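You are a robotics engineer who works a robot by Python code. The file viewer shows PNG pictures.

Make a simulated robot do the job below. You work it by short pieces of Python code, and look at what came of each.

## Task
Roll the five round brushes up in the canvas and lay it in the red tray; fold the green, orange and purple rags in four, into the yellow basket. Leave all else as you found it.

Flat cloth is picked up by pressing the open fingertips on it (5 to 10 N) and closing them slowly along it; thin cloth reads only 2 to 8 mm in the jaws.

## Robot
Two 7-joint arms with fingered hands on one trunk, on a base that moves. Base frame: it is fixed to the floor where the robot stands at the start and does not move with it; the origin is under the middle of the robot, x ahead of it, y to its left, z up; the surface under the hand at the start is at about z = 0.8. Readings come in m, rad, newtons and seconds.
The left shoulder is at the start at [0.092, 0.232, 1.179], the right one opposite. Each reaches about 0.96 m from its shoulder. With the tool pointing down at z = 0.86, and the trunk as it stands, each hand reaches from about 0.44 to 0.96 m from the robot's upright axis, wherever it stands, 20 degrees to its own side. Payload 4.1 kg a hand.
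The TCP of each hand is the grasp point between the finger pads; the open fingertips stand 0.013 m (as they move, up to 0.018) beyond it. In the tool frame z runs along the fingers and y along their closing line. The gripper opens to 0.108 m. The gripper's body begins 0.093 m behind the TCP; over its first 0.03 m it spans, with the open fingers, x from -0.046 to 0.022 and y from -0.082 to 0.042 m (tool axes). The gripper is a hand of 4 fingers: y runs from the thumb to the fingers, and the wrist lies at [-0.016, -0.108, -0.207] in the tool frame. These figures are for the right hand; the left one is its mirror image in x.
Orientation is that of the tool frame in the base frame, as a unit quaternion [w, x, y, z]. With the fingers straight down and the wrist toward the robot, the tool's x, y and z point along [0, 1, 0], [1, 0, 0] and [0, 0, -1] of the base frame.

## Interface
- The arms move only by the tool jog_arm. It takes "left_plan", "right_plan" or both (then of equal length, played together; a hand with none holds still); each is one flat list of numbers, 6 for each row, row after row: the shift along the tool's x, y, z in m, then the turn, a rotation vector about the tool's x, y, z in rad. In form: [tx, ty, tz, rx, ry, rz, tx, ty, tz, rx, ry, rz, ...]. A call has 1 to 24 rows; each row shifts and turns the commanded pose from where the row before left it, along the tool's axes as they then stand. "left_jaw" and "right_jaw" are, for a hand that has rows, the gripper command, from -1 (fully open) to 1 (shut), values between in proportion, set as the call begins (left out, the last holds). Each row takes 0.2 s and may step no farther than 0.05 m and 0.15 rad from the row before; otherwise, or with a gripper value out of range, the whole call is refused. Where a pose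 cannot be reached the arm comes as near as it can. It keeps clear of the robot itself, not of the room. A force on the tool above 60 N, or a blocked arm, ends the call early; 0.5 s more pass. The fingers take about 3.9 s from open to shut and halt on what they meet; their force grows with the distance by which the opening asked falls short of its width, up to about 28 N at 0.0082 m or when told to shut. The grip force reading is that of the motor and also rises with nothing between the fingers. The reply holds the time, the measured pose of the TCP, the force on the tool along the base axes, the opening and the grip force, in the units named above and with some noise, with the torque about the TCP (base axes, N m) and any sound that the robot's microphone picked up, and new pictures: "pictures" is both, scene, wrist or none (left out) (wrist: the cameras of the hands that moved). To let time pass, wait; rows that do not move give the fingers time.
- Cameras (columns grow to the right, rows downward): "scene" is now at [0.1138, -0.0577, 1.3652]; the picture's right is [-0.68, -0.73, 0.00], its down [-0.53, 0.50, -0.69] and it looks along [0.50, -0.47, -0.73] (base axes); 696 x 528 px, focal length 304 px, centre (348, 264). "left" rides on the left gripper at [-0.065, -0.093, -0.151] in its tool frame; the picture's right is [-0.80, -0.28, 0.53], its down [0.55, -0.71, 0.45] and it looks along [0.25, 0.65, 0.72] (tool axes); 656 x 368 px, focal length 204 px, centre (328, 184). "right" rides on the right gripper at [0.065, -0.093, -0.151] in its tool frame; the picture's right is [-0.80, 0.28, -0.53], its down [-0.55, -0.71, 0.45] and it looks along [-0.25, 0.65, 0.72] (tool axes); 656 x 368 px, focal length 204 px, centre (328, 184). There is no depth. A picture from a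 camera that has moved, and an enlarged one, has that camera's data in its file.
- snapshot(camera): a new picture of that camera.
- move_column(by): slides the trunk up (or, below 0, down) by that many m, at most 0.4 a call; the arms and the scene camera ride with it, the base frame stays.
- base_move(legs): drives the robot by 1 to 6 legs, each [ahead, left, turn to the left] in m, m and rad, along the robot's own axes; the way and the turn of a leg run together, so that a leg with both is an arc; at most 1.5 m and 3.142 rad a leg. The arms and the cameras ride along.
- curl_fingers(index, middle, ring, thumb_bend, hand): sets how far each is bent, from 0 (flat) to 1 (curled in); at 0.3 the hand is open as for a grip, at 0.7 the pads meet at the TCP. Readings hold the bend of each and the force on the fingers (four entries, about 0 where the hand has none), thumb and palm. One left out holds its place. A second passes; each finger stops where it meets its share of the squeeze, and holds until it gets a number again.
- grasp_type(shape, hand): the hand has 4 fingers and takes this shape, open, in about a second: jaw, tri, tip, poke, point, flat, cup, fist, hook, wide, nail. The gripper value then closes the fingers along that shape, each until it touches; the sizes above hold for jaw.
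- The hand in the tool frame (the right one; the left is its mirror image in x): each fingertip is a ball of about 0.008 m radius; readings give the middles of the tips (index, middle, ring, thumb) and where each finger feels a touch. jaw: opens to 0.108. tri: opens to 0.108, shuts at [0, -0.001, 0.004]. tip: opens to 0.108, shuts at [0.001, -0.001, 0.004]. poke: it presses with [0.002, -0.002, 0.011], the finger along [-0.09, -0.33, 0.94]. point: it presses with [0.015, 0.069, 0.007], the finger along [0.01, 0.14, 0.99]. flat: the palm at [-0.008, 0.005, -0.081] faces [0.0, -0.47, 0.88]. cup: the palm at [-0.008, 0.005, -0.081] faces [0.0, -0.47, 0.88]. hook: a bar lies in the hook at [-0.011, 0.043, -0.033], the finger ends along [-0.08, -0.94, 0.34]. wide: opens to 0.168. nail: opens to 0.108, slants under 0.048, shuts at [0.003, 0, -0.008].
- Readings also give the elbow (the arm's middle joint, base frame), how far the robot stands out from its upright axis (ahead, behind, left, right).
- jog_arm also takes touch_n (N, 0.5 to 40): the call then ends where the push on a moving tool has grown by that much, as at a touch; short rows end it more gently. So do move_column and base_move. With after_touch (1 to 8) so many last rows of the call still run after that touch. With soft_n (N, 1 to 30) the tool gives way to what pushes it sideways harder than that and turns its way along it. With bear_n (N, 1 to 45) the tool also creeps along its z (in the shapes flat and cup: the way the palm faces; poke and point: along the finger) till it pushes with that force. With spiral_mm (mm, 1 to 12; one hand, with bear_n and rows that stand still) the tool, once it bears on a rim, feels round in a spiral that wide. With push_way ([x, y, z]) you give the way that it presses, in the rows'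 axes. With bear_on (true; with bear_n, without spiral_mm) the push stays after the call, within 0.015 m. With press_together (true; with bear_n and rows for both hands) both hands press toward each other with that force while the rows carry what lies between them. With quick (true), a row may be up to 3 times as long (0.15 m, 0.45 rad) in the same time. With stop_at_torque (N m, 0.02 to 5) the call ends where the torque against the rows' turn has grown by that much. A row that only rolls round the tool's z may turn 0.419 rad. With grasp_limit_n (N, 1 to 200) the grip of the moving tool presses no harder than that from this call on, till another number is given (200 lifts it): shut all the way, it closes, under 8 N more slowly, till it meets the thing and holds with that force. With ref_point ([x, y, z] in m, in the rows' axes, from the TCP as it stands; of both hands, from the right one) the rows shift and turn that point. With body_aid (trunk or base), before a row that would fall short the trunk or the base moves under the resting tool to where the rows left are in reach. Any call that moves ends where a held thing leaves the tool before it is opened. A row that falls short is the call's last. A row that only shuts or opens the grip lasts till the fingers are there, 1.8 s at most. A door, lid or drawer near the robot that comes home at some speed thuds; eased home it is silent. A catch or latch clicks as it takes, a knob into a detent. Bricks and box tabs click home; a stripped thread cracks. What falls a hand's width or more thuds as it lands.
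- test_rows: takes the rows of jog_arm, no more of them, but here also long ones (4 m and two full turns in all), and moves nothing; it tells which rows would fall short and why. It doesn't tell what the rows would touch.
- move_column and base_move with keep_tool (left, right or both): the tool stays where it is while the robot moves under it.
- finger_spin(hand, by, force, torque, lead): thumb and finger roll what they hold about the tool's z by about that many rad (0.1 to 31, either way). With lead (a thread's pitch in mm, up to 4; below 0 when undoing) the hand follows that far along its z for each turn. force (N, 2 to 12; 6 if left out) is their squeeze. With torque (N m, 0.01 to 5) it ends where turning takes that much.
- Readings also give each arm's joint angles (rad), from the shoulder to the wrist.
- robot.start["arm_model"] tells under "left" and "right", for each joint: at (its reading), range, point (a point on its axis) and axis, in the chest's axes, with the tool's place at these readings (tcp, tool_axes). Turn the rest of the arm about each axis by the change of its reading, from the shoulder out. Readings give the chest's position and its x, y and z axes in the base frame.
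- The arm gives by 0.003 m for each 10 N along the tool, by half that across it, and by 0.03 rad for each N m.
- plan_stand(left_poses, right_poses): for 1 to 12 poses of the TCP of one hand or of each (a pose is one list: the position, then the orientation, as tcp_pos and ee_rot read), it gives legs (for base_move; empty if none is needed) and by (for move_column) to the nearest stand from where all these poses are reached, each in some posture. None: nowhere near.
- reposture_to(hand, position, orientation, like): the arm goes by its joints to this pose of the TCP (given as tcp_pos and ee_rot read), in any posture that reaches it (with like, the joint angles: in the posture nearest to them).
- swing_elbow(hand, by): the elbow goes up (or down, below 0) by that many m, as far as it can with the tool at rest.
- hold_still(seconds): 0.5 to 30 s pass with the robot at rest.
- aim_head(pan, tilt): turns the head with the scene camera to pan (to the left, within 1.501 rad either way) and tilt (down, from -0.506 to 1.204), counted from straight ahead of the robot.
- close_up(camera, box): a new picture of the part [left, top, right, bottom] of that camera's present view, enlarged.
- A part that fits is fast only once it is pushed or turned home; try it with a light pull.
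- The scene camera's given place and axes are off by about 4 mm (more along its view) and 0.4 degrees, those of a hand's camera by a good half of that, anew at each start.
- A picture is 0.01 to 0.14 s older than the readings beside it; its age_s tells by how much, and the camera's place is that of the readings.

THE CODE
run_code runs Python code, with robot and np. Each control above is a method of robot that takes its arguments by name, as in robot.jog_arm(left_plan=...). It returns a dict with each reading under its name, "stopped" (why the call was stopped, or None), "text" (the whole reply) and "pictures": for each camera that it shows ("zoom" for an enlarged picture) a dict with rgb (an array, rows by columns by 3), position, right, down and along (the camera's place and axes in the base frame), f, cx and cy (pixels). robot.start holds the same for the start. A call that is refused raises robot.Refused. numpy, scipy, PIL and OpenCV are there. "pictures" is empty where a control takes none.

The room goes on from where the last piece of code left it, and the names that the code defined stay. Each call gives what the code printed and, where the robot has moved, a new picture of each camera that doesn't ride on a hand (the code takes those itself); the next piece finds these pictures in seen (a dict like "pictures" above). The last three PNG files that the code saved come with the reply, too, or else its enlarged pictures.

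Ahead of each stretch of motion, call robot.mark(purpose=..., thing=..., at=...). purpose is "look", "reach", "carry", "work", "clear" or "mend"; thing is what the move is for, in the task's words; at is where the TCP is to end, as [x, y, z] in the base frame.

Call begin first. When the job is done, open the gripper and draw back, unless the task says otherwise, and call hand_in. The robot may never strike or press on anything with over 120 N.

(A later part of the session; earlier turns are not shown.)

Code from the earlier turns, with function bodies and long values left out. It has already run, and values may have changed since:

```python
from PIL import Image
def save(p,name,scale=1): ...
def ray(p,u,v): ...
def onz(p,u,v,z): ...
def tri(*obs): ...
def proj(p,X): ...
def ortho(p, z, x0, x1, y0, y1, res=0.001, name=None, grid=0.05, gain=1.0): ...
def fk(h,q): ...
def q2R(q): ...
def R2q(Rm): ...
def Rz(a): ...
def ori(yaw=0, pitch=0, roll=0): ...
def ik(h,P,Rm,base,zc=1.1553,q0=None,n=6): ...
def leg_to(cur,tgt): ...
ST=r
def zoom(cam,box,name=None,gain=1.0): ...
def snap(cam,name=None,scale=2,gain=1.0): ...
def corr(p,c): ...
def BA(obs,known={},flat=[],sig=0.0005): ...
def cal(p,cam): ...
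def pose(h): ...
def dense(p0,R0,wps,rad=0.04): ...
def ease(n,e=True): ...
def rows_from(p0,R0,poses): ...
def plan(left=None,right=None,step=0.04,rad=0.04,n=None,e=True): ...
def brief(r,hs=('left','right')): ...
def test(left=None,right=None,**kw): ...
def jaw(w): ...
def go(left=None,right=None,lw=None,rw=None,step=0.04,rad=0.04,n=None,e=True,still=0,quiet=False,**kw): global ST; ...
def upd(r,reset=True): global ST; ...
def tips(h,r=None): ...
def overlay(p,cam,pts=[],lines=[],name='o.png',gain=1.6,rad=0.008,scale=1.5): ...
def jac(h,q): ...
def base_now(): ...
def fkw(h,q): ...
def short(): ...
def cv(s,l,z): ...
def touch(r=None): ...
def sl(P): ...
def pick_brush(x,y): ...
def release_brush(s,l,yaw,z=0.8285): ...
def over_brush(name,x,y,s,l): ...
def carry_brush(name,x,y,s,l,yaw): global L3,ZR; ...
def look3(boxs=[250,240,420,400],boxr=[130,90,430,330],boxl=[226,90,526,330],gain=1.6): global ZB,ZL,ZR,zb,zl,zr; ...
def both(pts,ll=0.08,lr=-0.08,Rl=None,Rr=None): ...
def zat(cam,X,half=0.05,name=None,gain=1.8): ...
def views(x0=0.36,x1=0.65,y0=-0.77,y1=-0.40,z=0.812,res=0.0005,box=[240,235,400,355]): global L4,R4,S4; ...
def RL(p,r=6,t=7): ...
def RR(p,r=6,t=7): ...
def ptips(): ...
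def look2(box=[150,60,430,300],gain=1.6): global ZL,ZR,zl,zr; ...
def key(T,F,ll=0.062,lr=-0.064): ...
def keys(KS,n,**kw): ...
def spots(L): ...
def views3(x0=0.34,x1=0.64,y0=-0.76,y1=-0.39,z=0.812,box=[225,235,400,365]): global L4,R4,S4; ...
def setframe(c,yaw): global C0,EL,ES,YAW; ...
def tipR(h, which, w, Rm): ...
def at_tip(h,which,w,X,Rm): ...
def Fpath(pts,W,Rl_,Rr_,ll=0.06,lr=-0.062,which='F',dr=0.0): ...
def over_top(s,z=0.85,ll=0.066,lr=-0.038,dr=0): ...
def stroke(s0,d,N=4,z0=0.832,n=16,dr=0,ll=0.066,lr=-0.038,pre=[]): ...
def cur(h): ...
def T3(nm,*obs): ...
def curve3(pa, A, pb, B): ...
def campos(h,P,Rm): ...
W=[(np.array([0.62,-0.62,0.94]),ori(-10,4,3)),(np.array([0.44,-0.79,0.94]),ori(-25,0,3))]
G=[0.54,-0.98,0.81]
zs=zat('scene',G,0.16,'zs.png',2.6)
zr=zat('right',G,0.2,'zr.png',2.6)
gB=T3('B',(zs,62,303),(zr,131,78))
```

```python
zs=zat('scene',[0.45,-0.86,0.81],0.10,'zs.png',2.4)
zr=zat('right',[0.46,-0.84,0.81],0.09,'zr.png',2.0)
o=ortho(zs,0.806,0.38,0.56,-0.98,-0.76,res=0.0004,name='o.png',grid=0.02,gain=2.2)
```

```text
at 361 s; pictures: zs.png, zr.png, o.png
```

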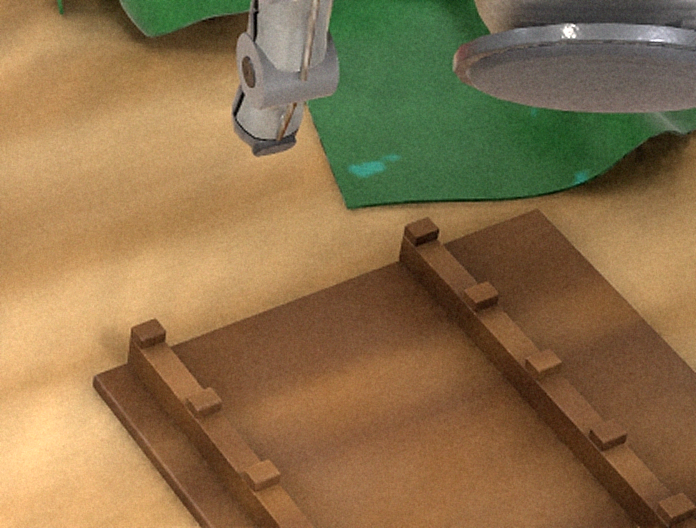

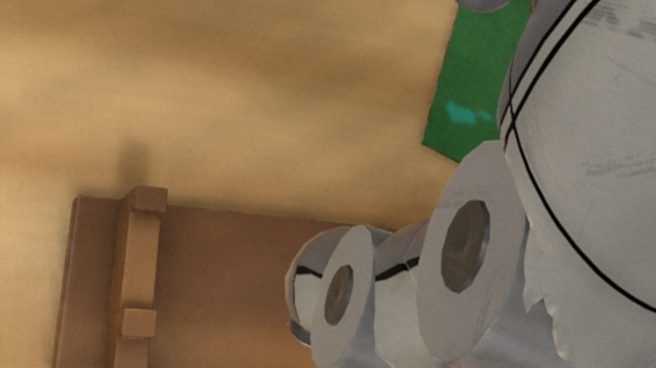

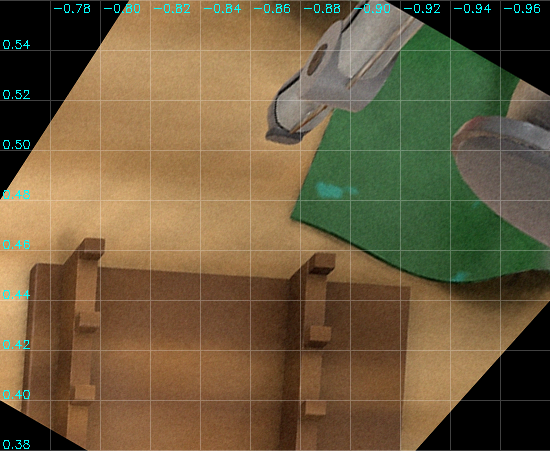

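```python
def u(deg): return np.array([np.cos(np.radians(deg)),np.sin(np.radians(deg)),0])
def tst(left=None,right=None,**kw):
    PS,n=plan(left,right,**kw)
    for h in PS:
        if n>24: PS[h]=[PS[h][int(round(i))] for i in np.linspace(0,n-1,24)]
    t=robot.test_rows(**{h+'_plan':rows_from(*cur(h),PS[h]) for h in PS})['text']
    ok=t.startswith('every')
    print(n,'rows:', 'ok' if ok else t)
    return ok
A=np.array([0.4735,-0.875,0])
Ra=ori(-62,1.5,4)
P=A+0.029*u(-65)+[0,0,0.8175]
print([np.round(P+tipR('right',k,0.044,Ra),4) for k in 'TFI'])
W=[(P+[0,0,0.05],Ra),(P,Ra)]
if tst(right=W+[(P+[0,0,0.1],Ra),(np.array([0.45,-0.70,1.08]),ori(0,10,0))]):
    robot.mark(purpose='reach',thing='the green rag (corner)',at=[float(v) for v in P])
    go(right=W,rw=0.044,n=11,rad=0.03)
    print(tips('right').round(4))
    zs=zat('scene',[0.5,-0.92,0.81],0.16,'zs.png',2.4)
    zr=zat('right',A+[0.01,-0.02,0.81],0.08,'zr.png',2.0)
```

```text
[array([ 0.4697, -0.876 ,  0.8135]), array([ 0.4918, -0.9322,  0.8136]), array([ 0.5081, -0.9235,  0.8149])]
19 rows: ok
right p [0.4854, -0.9017, 0.8177] F [-0.5, 1.6, 0.2] w 0.0439 g 0.0 ff [0.1, 0.0, 0.0, 0.1, 0.1, 0.1] q [ 0.87  0.93 -1.19  1.58  0.52 -1.34  1.85] el [0.083, -0.919, 1.086]
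  > right joints allow a turn about the tool's z of: [1.571, -1.222]
[[ 0.5063 -0.9239  0.8135]
 [ 0.4914 -0.9332  0.8137]
 [ 0.4749 -0.9416  0.817 ]
 [ 0.4695 -0.8764  0.814 ]]
at 363 s; pictures: scene, zs.png, zr.png
```

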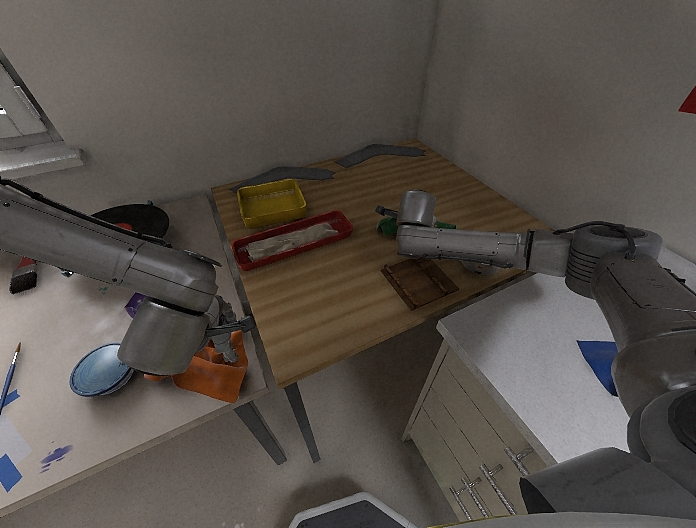

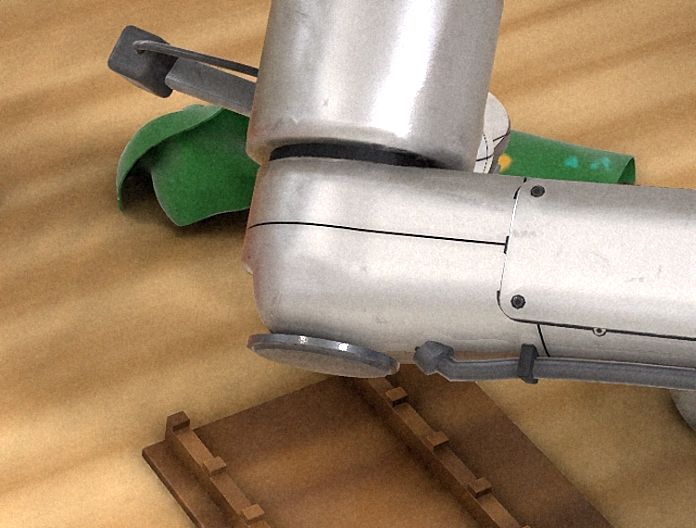

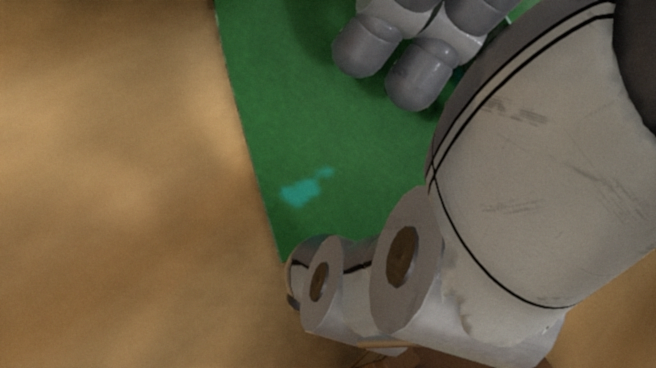

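```python
robot.mark(purpose='work',thing='the green rag (pinch corner)',at=[float(v) for v in P])
go(right=[(P+[0.003,-0.001,-0.003],Ra)],n=4,bear_n=8,quiet=True)
print(tips('right').round(4),ST['right_contact_force'],ST['right_finger forces'])
go(right=[cur('right')],rw=0.0,n=10,bear_n=8,grasp_limit_n=15)
print(tips('right').round(4))
zr0=zat('right',pose('right')[0],0.07,'zr0.png',2.2)
```

```text
[[ 0.5089 -0.9255  0.8093]
 [ 0.493  -0.9333  0.8101]
 [ 0.4774 -0.943   0.8128]
 [ 0.4713 -0.8774  0.8101]] [-3.4, 0.5, 9.8] [0.0, 0.1, 0.0, 0.0, 8.0, 0.0]
right p [0.4895, -0.9022, 0.8147] F [0.0, 0.4, 7.1] w 0.0 g 15.3 ff [0.1, 0.1, 0.0, 0.1, 0.0, 0.0] q [ 0.87  0.91 -1.18  1.55  0.51 -1.33  1.85] el [0.086, -0.915, 1.082]
  > right joints allow a turn about the tool's z of: [1.571, -1.222]
[[ 0.4971 -0.8984  0.8114]
 [ 0.4826 -0.9101  0.8088]
 [ 0.4653 -0.9149  0.813 ]
 [ 0.4834 -0.8906  0.8103]]
at 369 s; pictures: scene, zr0.png
```

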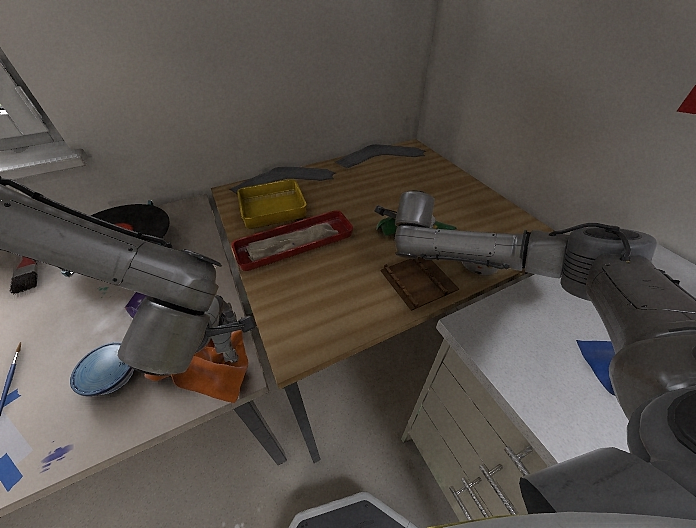

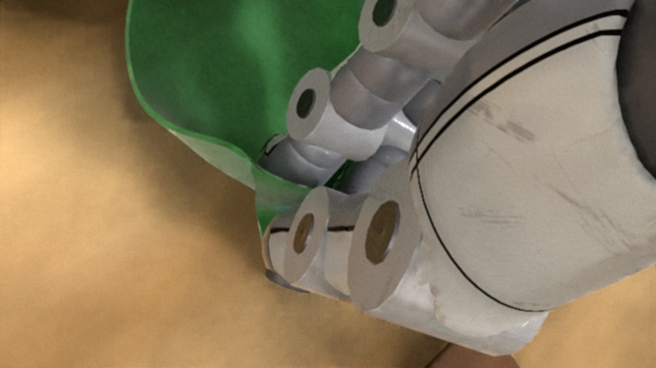

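```python
W=[(np.array([0.50,-0.915,0.87]),Ra),(np.array([0.53,-0.92,1.02]),ori(-45,10,4)),(np.array([0.53,-0.82,1.12]),ori(-20,20,10)),(np.array([0.47,-0.66,1.12]),ori(0,20,20))]
if tst(right=W):
    robot.mark(purpose='carry',thing='the green rag',at=[0.47,-0.66,1.12])
    go(right=W,n=22,rad=0.07)
    zs=zat('scene',[0.47,-0.66,0.97],0.24,'zs.png',2.2)
    snap('left','l.png',1.5,1.8); snap('right','r.png',1.5,1.8)
```

```text
15 rows: ok
right p [0.4692, -0.6611, 1.1164] F [0.4, -0.6, 0.8] w 0.0 g 15.3 ff [0.0, 0.1, 0.0, 0.1, 0.0, 0.0] q [ 1.05  1.22 -0.97  2.23  0.77 -0.82  1.31] el [0.043, -0.966, 1.202]
  > right joints allow a turn about the tool's z of: [1.92, -0.524]
at 375 s; pictures: scene, zs.png, l.png, r.png
```

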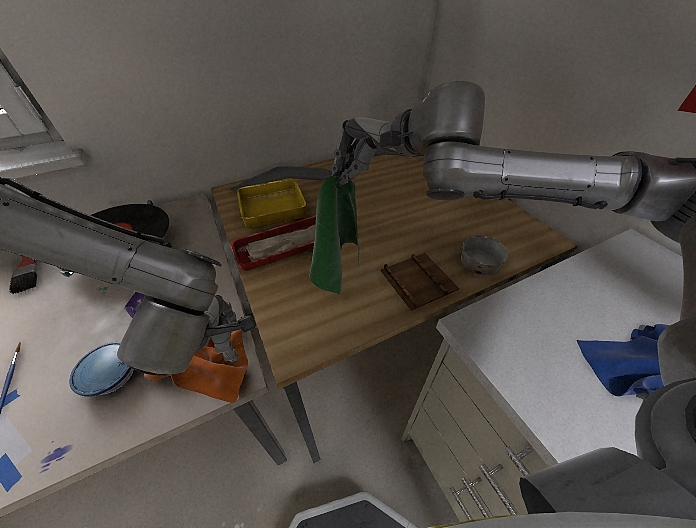

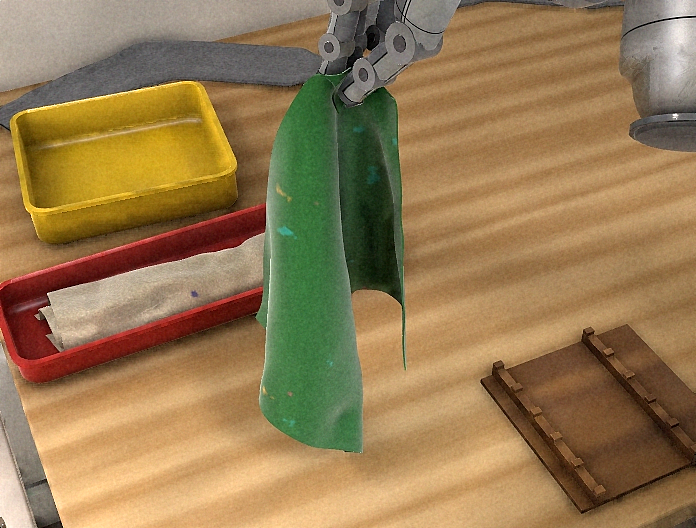

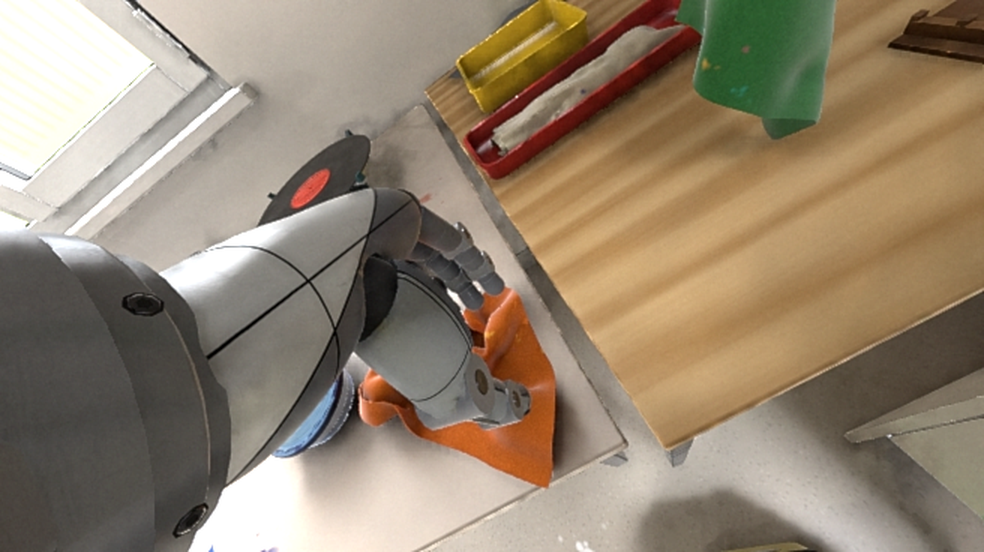

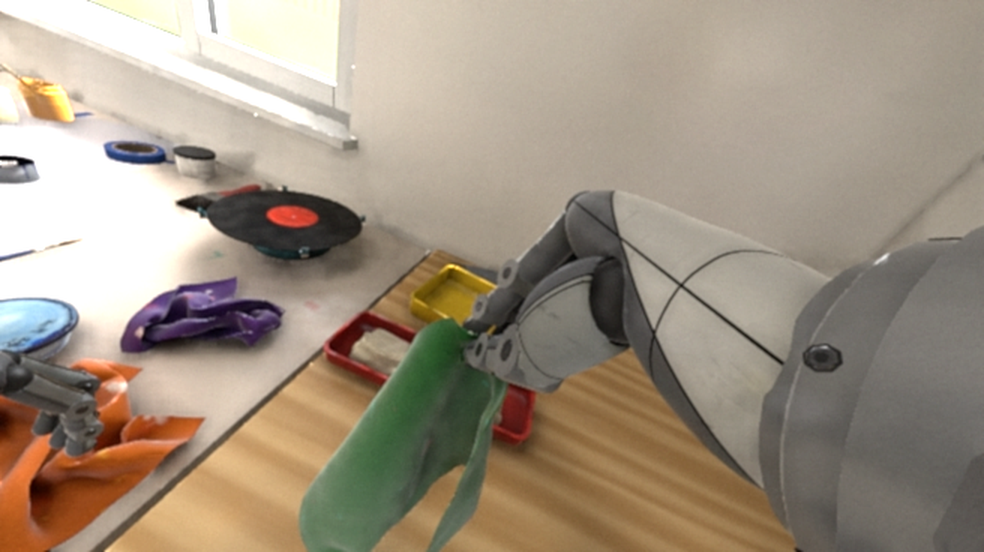

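```python
zs=zat('scene',[0.44,-0.64,0.92],0.12,'zs.png',2.4)
zl=zat('left',[0.44,-0.64,0.90],0.13,'zl.png',2.0)
pr=cal(snap('right'),'right')
```

```text
at 378 s; pictures: zs.png, zl.png
```

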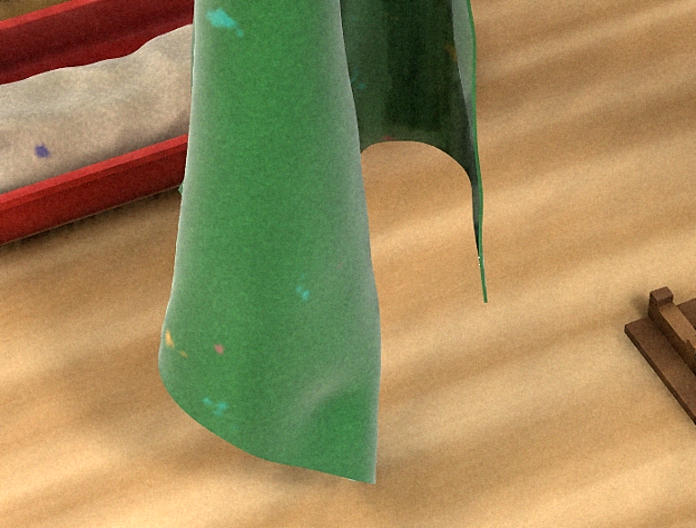

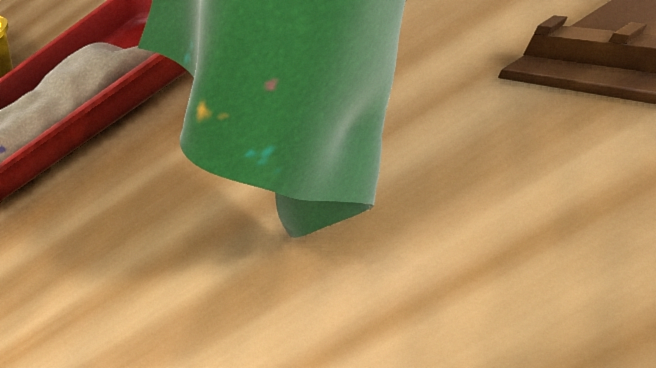

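```python
T3('B?',(zs,179,190),(zl,138,46))
T3('fold',(zs,375,483),(zl,374,207))
T3('pink',(zs,219,349),(zl,271,85))
T3('yellow',(zs,168,338),(zl,202,111))
T3('cyan',(zs,216,407),(zl,262,154))
print([np.round(onz(zl,292,238,z),3) for z in (0.805,0.815,0.83)])
zs2=zat('scene',[0.5,-0.62,0.95],0.15,'zs.png',2.4)
snap('left','l.png',1.5,1.8)
```

```text
B? [ 0.5172 -0.6106  0.9086] sl (0.5172, -0.6106) err [0.0001, 0.0001]
fold [ 0.4062 -0.6299  0.8448] sl (0.4062, -0.6299) err [0.0007, 0.0007]
pink [ 0.4259 -0.584   0.9218] sl (0.4259, -0.584) err [0.0017, 0.0017]
yellow [ 0.4439 -0.5736  0.9157] sl (0.4439, -0.5736) err [0.0018, 0.0018]
cyan [ 0.4204 -0.5785  0.901 ] sl (0.4204, -0.5785) err [0.0017, 0.0017]
[array([ 0.442, -0.638,  0.805]), array([ 0.436, -0.629,  0.815]), array([ 0.426, -0.615,  0.83 ])]
at 378 s; pictures: zs.png, l.png
```

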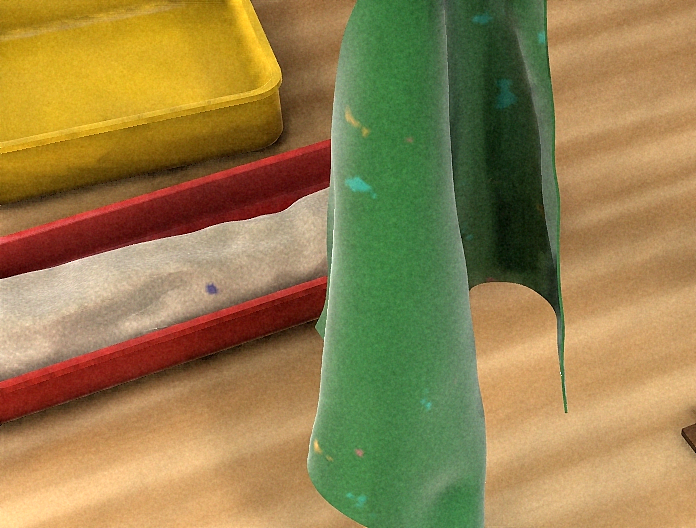

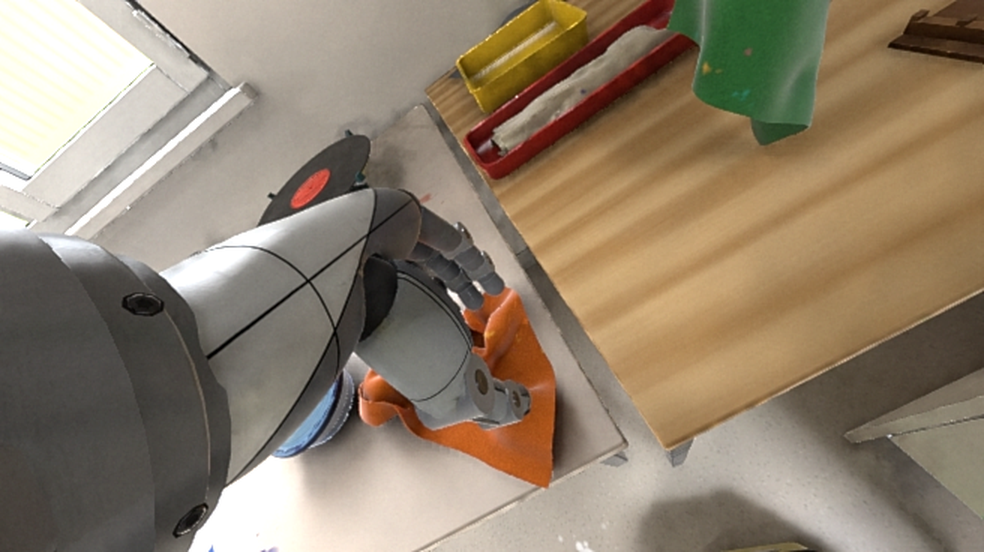

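```python
Rl=ori(0,0,-55)
print('tool z',Rl[:,2].round(2),'closing',Rl[:,1].round(2))
pre=np.array([0.50,-0.52,0.95])
WL=[(np.array([0.43,-0.42,0.94]),ori(-5,0,-30)),(pre,Rl)]
WR=[(np.array([0.48,-0.675,1.13]),ori(22,15,20))]
if tst(left=WL+[(np.array([0.505,-0.61,0.925]),Rl)],right=WR):
    robot.mark(purpose='reach',thing='the green rag (second corner)',at=[0.51,-0.61,0.92])
    go(left=WL,right=WR,lw=0.05,n=12,rad=0.05)
    zs=zat('scene',[0.5,-0.62,0.97],0.15,'zs.png',2.2)
    snap('left','l.png',1.5,1.8); snap('right','r.png',1.5,1.8)
```

```text
tool z [ 0.   -0.82 -0.57] closing [1. 0. 0.]
11 rows: ok
left p [0.4998, -0.5199, 0.9496] F [0.4, -0.3, 1.6] w 0.0508 g 0.1 ff [0.0, 0.0, 0.0, 0.1, 0.0, 0.0] q [ 1.27  0.91 -1.43  1.97 -2.86  0.76 -0.58] el [0.391, -0.033, 1.195]
right p [0.4804, -0.6748, 1.13] F [-1.8, 0.5, -0.6] w 0.0 g 14.9 ff [0.1, 0.0, 0.0, 0.1, 0.0, 0.0] q [ 1.25  1.25 -1.03  1.98  1.64 -0.68  0.45] el [0.056, -0.96, 1.256]
  > left joints allow a turn about the tool's z of: [0.0, -6.283]
  > right joints allow a turn about the tool's z of: [3.316, -3.142]
at 382 s; pictures: scene, zs.png, l.png, r.png
```

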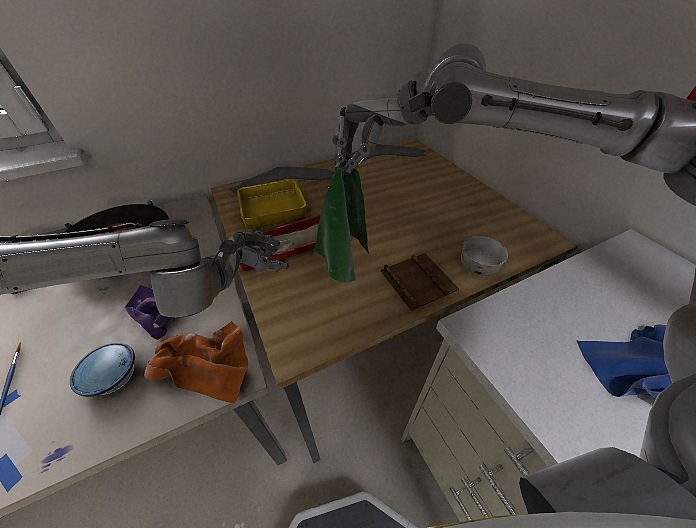

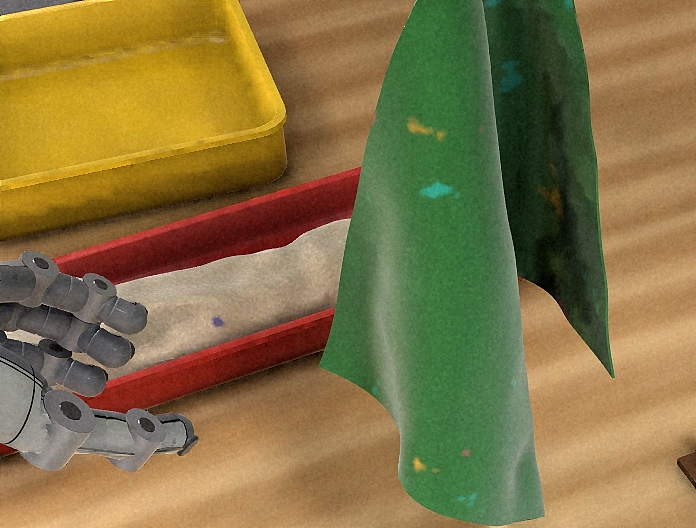

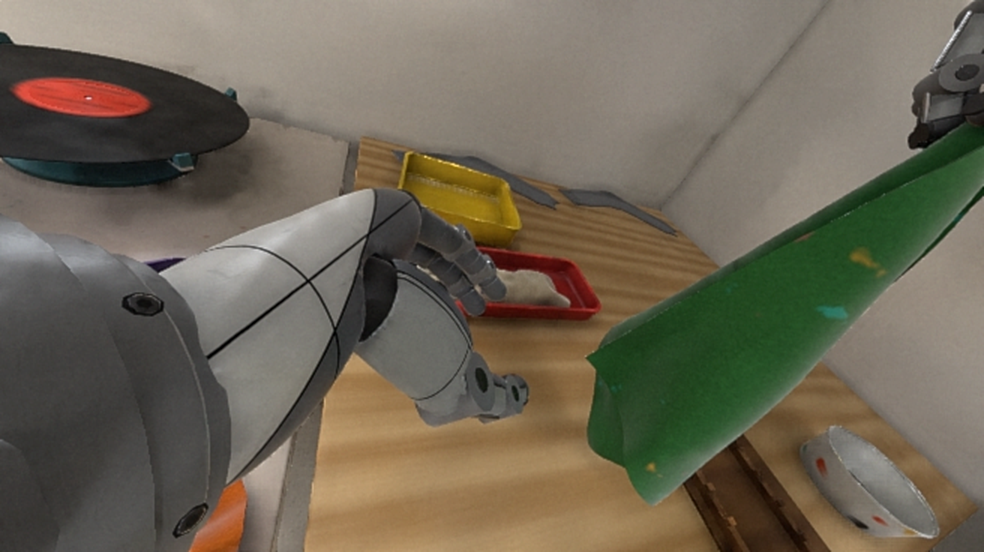

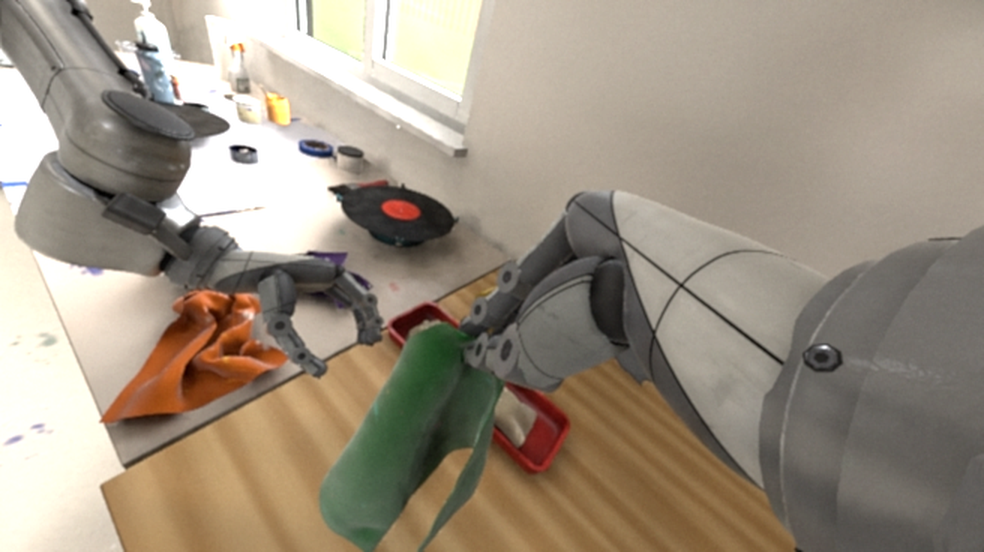

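```python
X=[0.49,-0.61,0.92]
zs=zat('scene',X,0.08,'zs.png',2.2); zl=zat('left',X,0.07,'zl.png',2.0)
```

```text
at 383 s; pictures: zs.png, zl.png
```

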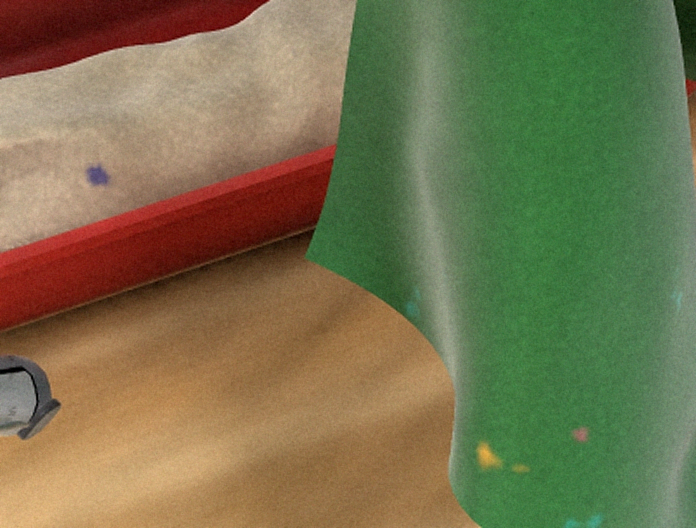

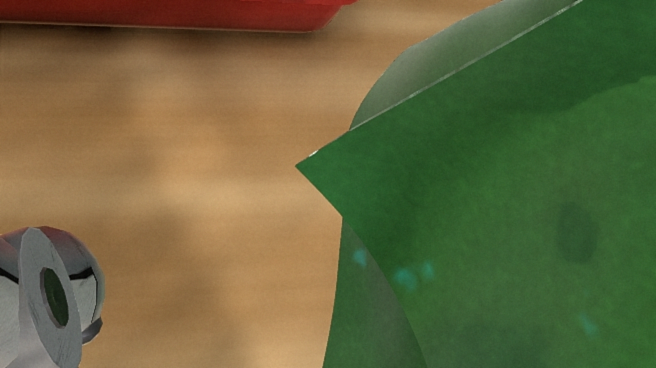

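```python
B=T3('B',(zs,305,257),(zl,295,166))
T3('cy',(zs,412,308),(zl,404,279))
print('top edge');curve3(zs,[(330,180),(345,90),(355,10)],zl,[(295,166),(350,131),(450,75),(585,0)])
print('bottom edge');curve3(zs,[(350,278),(400,313),(440,358)],zl,[(295,166),(342,216),(390,285),(428,368)])
```

```text
B [ 0.4942 -0.5999  0.9249] sl (0.4942, -0.5999) err [0.0007, 0.0007]
cy [ 0.4686 -0.614   0.9232] sl (0.4686, -0.614) err [0.001, 0.001]
top edge
(330, 180) (0.4917, -0.6071) 0.9481 [0.0001, 0.0001]
(345, 90) (0.4865, -0.6106) 0.9767 [0.0001, 0.0001]
(355, 10) (0.4866, -0.615) 0.9929 [0.0033, 0.0033]
bottom edge
(350, 278) (0.4904, -0.6089) 0.9181 [0.0, 0.0]
(400, 313) (0.4758, -0.6143) 0.9167 [0.0, 0.0]
(440, 358) (0.4605, -0.6165) 0.9145 [0.0, 0.0]
at 383 s; pictures: none, as the robot has not moved
```

```python
Rl=ori(-25,0,-55)
T=np.array([0.485,-0.612,0.935]); Pg=T-0.0035*Rl[:,2]
WL=[(Pg-0.045*Rl[:,2],Rl),(Pg,Rl)]
if tst(left=WL):
    go(left=WL,lw=0.032,n=8,rad=0.02)
    zs0=zat('scene',X,0.08,'zs0.png',2.2); zl0=zat('left',X,0.07,'zl0.png',2.0)
```

```text
6 rows: ok
left p [0.4865, -0.6088, 0.9385] F [3.2, -0.4, 1.5] w 0.031 g 0.1 ff [0.0, 0.0, 0.0, 0.0, 0.1, 0.0] q [ 1.43  0.72 -1.64  1.54 -2.44  0.12 -1.04] el [0.4109, -0.117, 1.22]
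  > left joints allow a turn about the tool's z of: [2.094, -0.524]
at 386 s; pictures: scene, zs0.png, zl0.png
```

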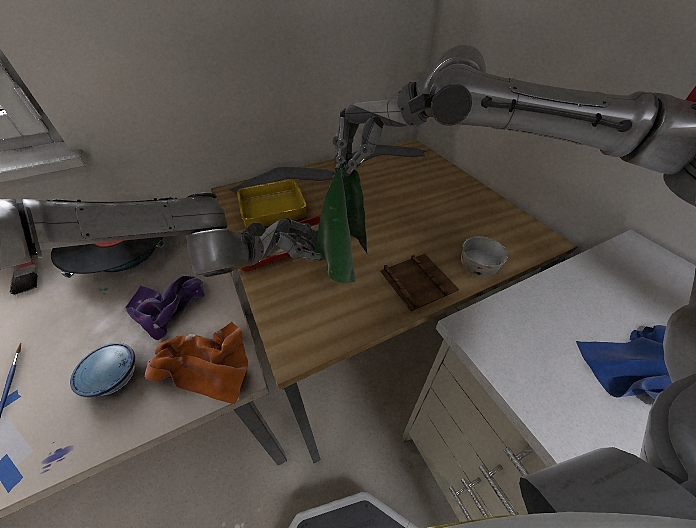

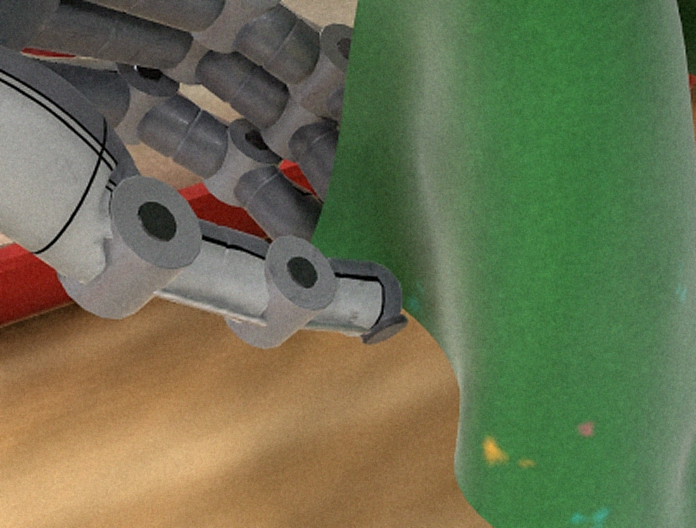

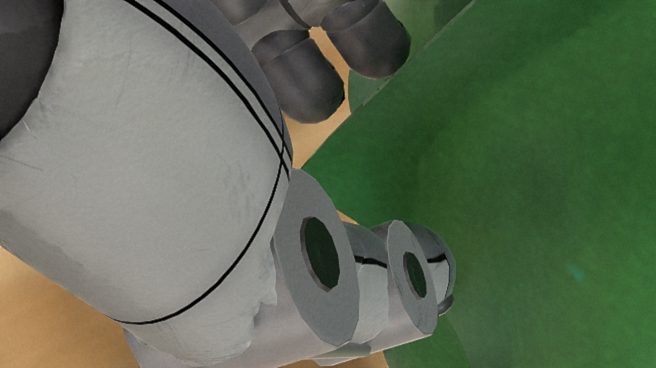

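```python
robot.mark(purpose='work',thing='the green rag (spread)',at=[0.42,-0.482,1.065])
go(left=[(Pg+0.004*Rl[:,2],Rl)],lw=0.0,n=7,grasp_limit_n=15,quiet=True)
zl0=zat('left',pose('left')[0],0.06,'zl0.png',2.0)
print(np.linalg.norm(tips('left')[[0,1,3]].mean(0)-tips('right')[[0,1,3]].mean(0)))
WL=[(np.array([0.46,-0.525,0.985]),ori(-15,5,-40)),(np.array([0.42,-0.483,1.065]),ori(-8,8,-25))]
WR=[(np.array([0.45,-0.672,1.105]),ori(15,12,22)),(np.array([0.42,-0.678,1.065]),ori(8,8,25))]
if tst(left=WL,right=WR):
    go(left=WL,right=WR,n=12,rad=0.08)
    zs=zat('scene',[0.42,-0.58,0.94],0.22,'zs.png',2.2)
    snap('right','r.png',1.5,1.8)
```

```text
0.20069135355423012
7 rows: ok
left p [0.4199, -0.4825, 1.0649] F [2.6, -0.8, 0.4] w 0.0 g 15.0 ff [0.0, 0.0, 0.0, 0.0, 0.0, 0.0] q [ 1.71  0.96 -1.46  2.2  -2.28  1.18 -1.05] el [0.384, -0.059, 1.343]
right p [0.4202, -0.6778, 1.0645] F [-0.6, 1.1, 0.0] w 0.0 g 15.1 ff [0.0, 0.1, 0.1, 0.0, 0.1, 0.0] q [ 1.11  1.35 -1.1   2.22  1.23 -0.64  1.  ] el [0.009, -0.978, 1.24]
  > left joints allow a turn about the tool's z of: [3.142, -5.061]
  > right joints allow a turn about the tool's z of: [2.269, -0.175]
at 393 s; pictures: scene, zl0.png, zs.png, r.png
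```

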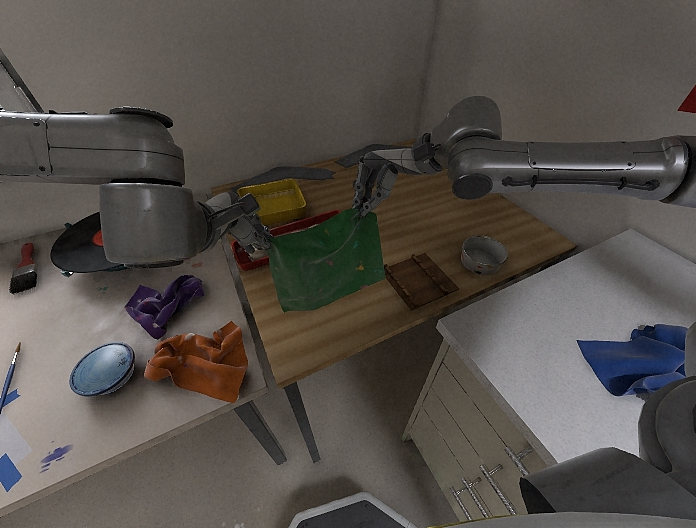

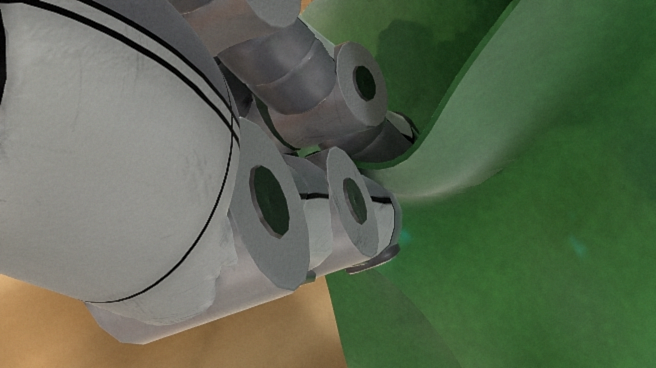

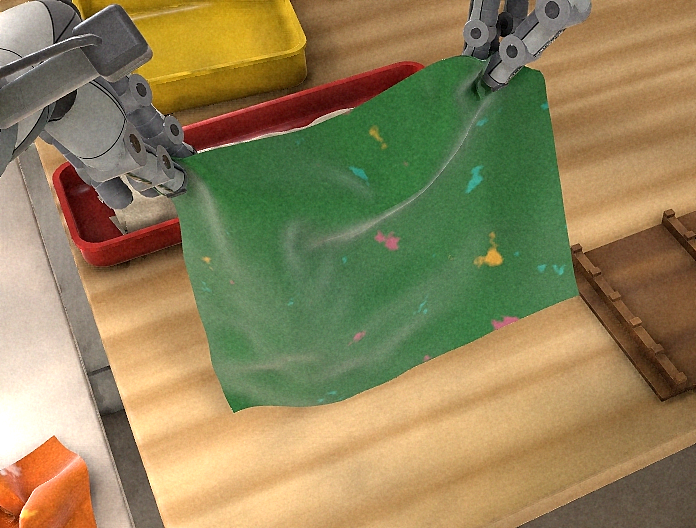

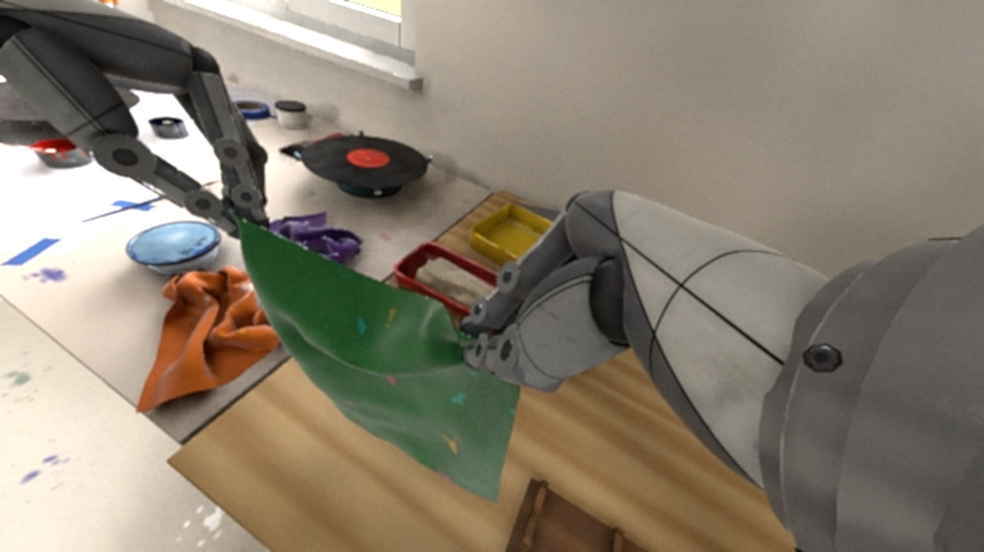

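```python
zs=zat('scene',[0.42,-0.58,0.94],0.22,'zs.png',2.2)
pl=cal(snap('left','l.png',1.5,1.8),'left'); pr=cal(snap('right','r.png',1.5,1.8),'right')
```

```text
at 395 s; pictures: zs.png, l.png, r.png
```

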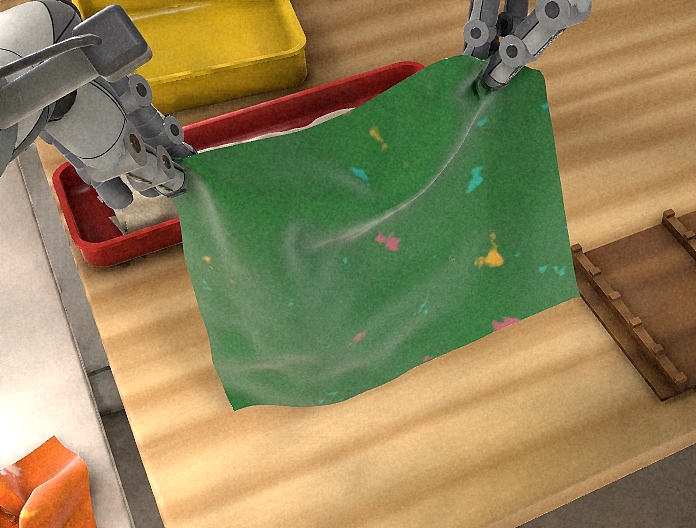

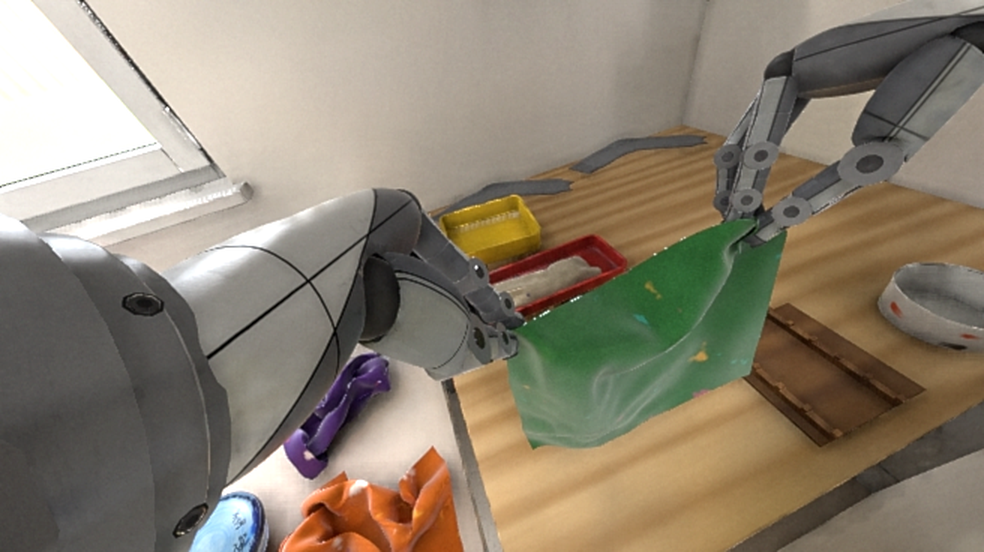

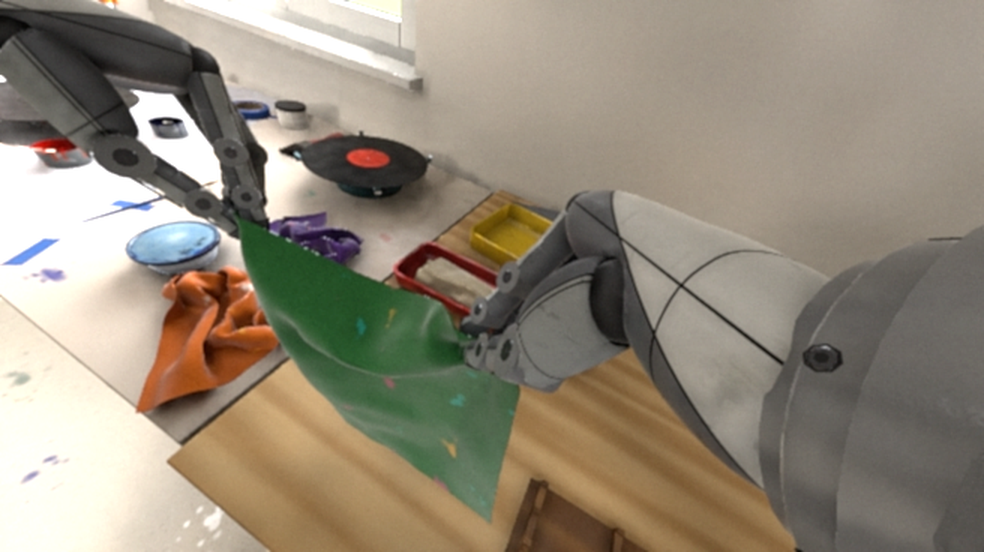

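```python
def s15(p,u_,v_): return (p,u_/1.5,v_/1.5)
BL=T3('bottom L',(zs,234,410),s15(pl,532,448))
BR=T3('bottom R',(zs,579,297),s15(pl,750,373),s15(pr,490,521))
TR=T3('top R bulge',(zs,541,70),s15(pl,786,230))
TM=T3('top hump',(zs,470,56),s15(pl,745,220))
print(np.linalg.norm(BL-BR), tips('left')[[0,1,3]].mean(0).round(4), tips('right')[[0,1,3]].mean(0).round(4))
```

```text
bottom L [ 0.4315 -0.4881  0.8336] sl (0.4315, -0.4881) err [0.0011, 0.0011]
bottom R [ 0.3825 -0.7371  0.8593] sl (0.3825, -0.7371) err [0.0021, 0.0014, 0.0034]
top R bulge [ 0.4038 -0.7054  1.0552] sl (0.4038, -0.7054) err [0.0012, 0.0012]
top hump [ 0.4076 -0.659   1.0804] sl (0.4076, -0.659) err [0.0004, 0.0004]
0.2550833164525458 [ 0.4191 -0.4848  1.0612] [ 0.4176 -0.6764  1.0606]
at 395 s; pictures: none, as the robot has not moved
```

```python
Rl=ori(-6,4,-14);Rr=ori(6,4,14)
WL=[(np.array([0.425,-0.480,1.032]),ori(-8,6,-22)),(np.array([0.556,-0.480,0.925]),Rl)]
WR=[(np.array([0.435,-0.682,1.014]),ori(8,6,22)),(np.array([0.556,-0.682,0.908]),Rr)]
if tst(left=WL+[(np.array([0.45,-0.48,0.825]),ori(-5,15,-6))],right=WR+[(np.array([0.465,-0.68,0.825]),ori(5,15,6))]):
    robot.mark(purpose='work',thing='the green rag (first fold)',at=[0.465,-0.68,0.825])
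    go(left=WL,right=WR,n=13,rad=0.02)
    zs=zat('scene',[0.48,-0.59,0.83],0.2,'zs.png',2.2)
    pl=cal(snap('left','l.png',1.5,1.8),'left'); pr=cal(snap('right','r.png',1.5,1.8),'right')
```

```text
11 rows: ok
left p [0.5561, -0.4804, 0.9251] F [0.9, 0.1, 1.2] w 0.0 g 14.7 ff [0.1, 0.0, 0.0, 0.0, 0.0, 0.0] q [ 1.56  0.79 -1.65  1.68 -2.28  0.95 -1.34] el [0.408, -0.107, 1.273]
right p [0.5555, -0.6812, 0.9085] F [-1.7, -0.7, -0.2] w 0.0 g 15.5 ff [0.1, 0.0, 0.1, 0.0, 0.0, 0.0] q [ 1.1   0.92 -1.27  1.69  1.   -0.68  0.9 ] el [0.131, -0.908, 1.147]
  > left joints allow a turn about the tool's z of: [2.793, -5.236]
  > right joints allow a turn about the tool's z of: [2.618, -0.349]
at 399 s; pictures: scene, zs.png, l.png, r.png
```

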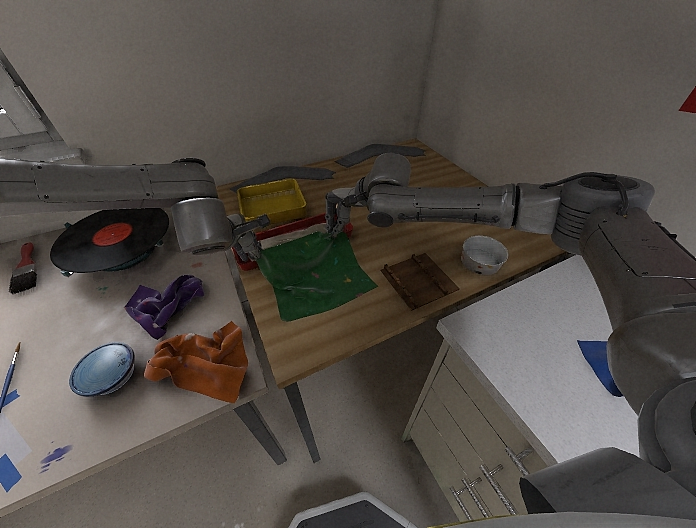

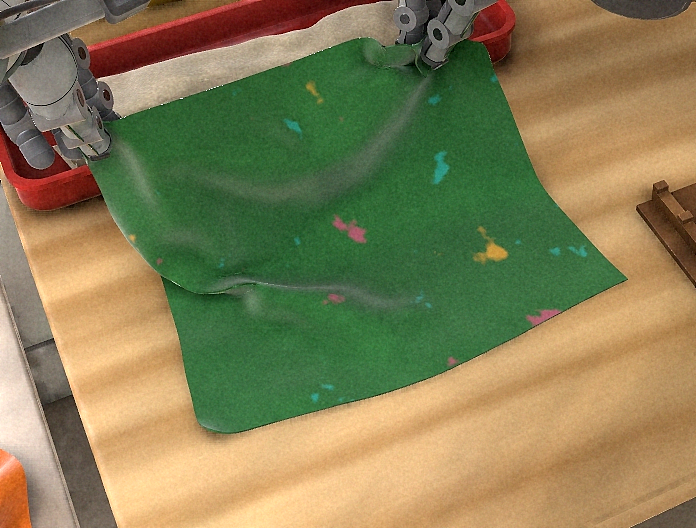

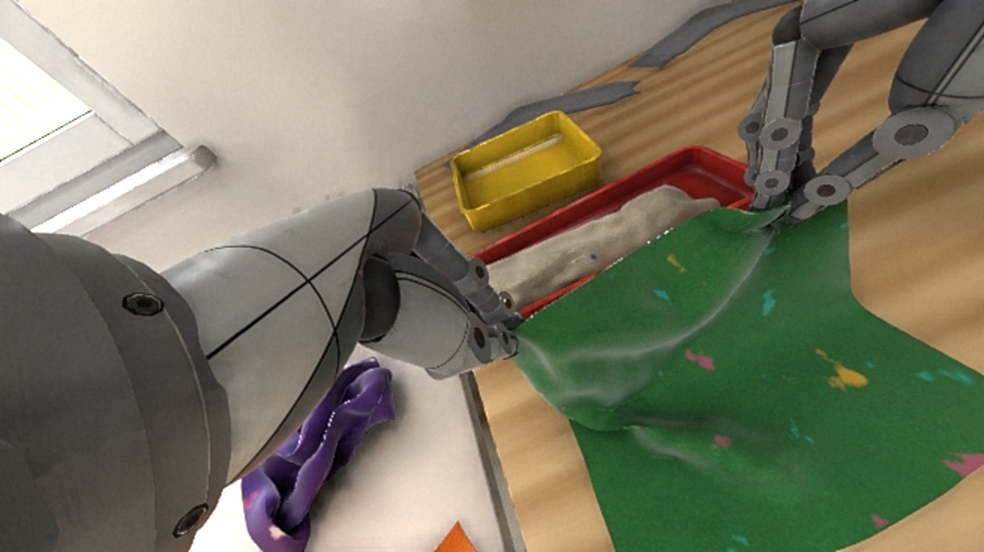

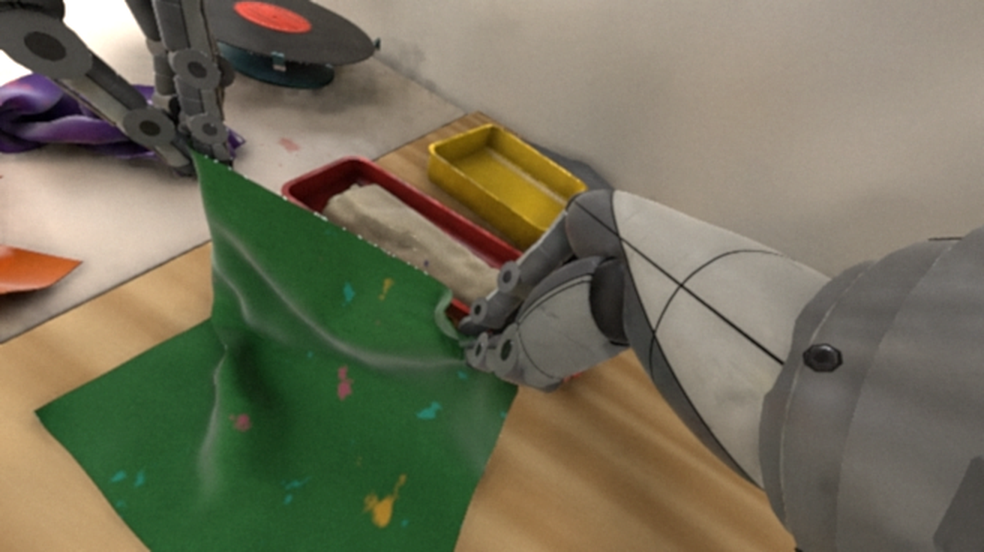

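```python
zs=zat('scene',[0.48,-0.59,0.83],0.2,'zs.png',2.2)
print(onz(pr,35/1.5,411/1.5,0.804).round(4), onz(zs,627,280,0.804).round(4))
o1=ortho(zs,0.804,0.36,0.62,-0.76,-0.43,res=0.0005,grid=0.02,gain=2.0)
o2=ortho(cal(snap('right'),'right'),0.804,0.36,0.62,-0.76,-0.43,res=0.0005,grid=0.02,gain=1.8)
Image.fromarray(np.hstack([o1,o2])).save('o.png')
```

```text
[ 0.4326 -0.4751  0.804 ] [ 0.409  -0.7365  0.804 ]
at 399 s; pictures: zs.png, o.png
```

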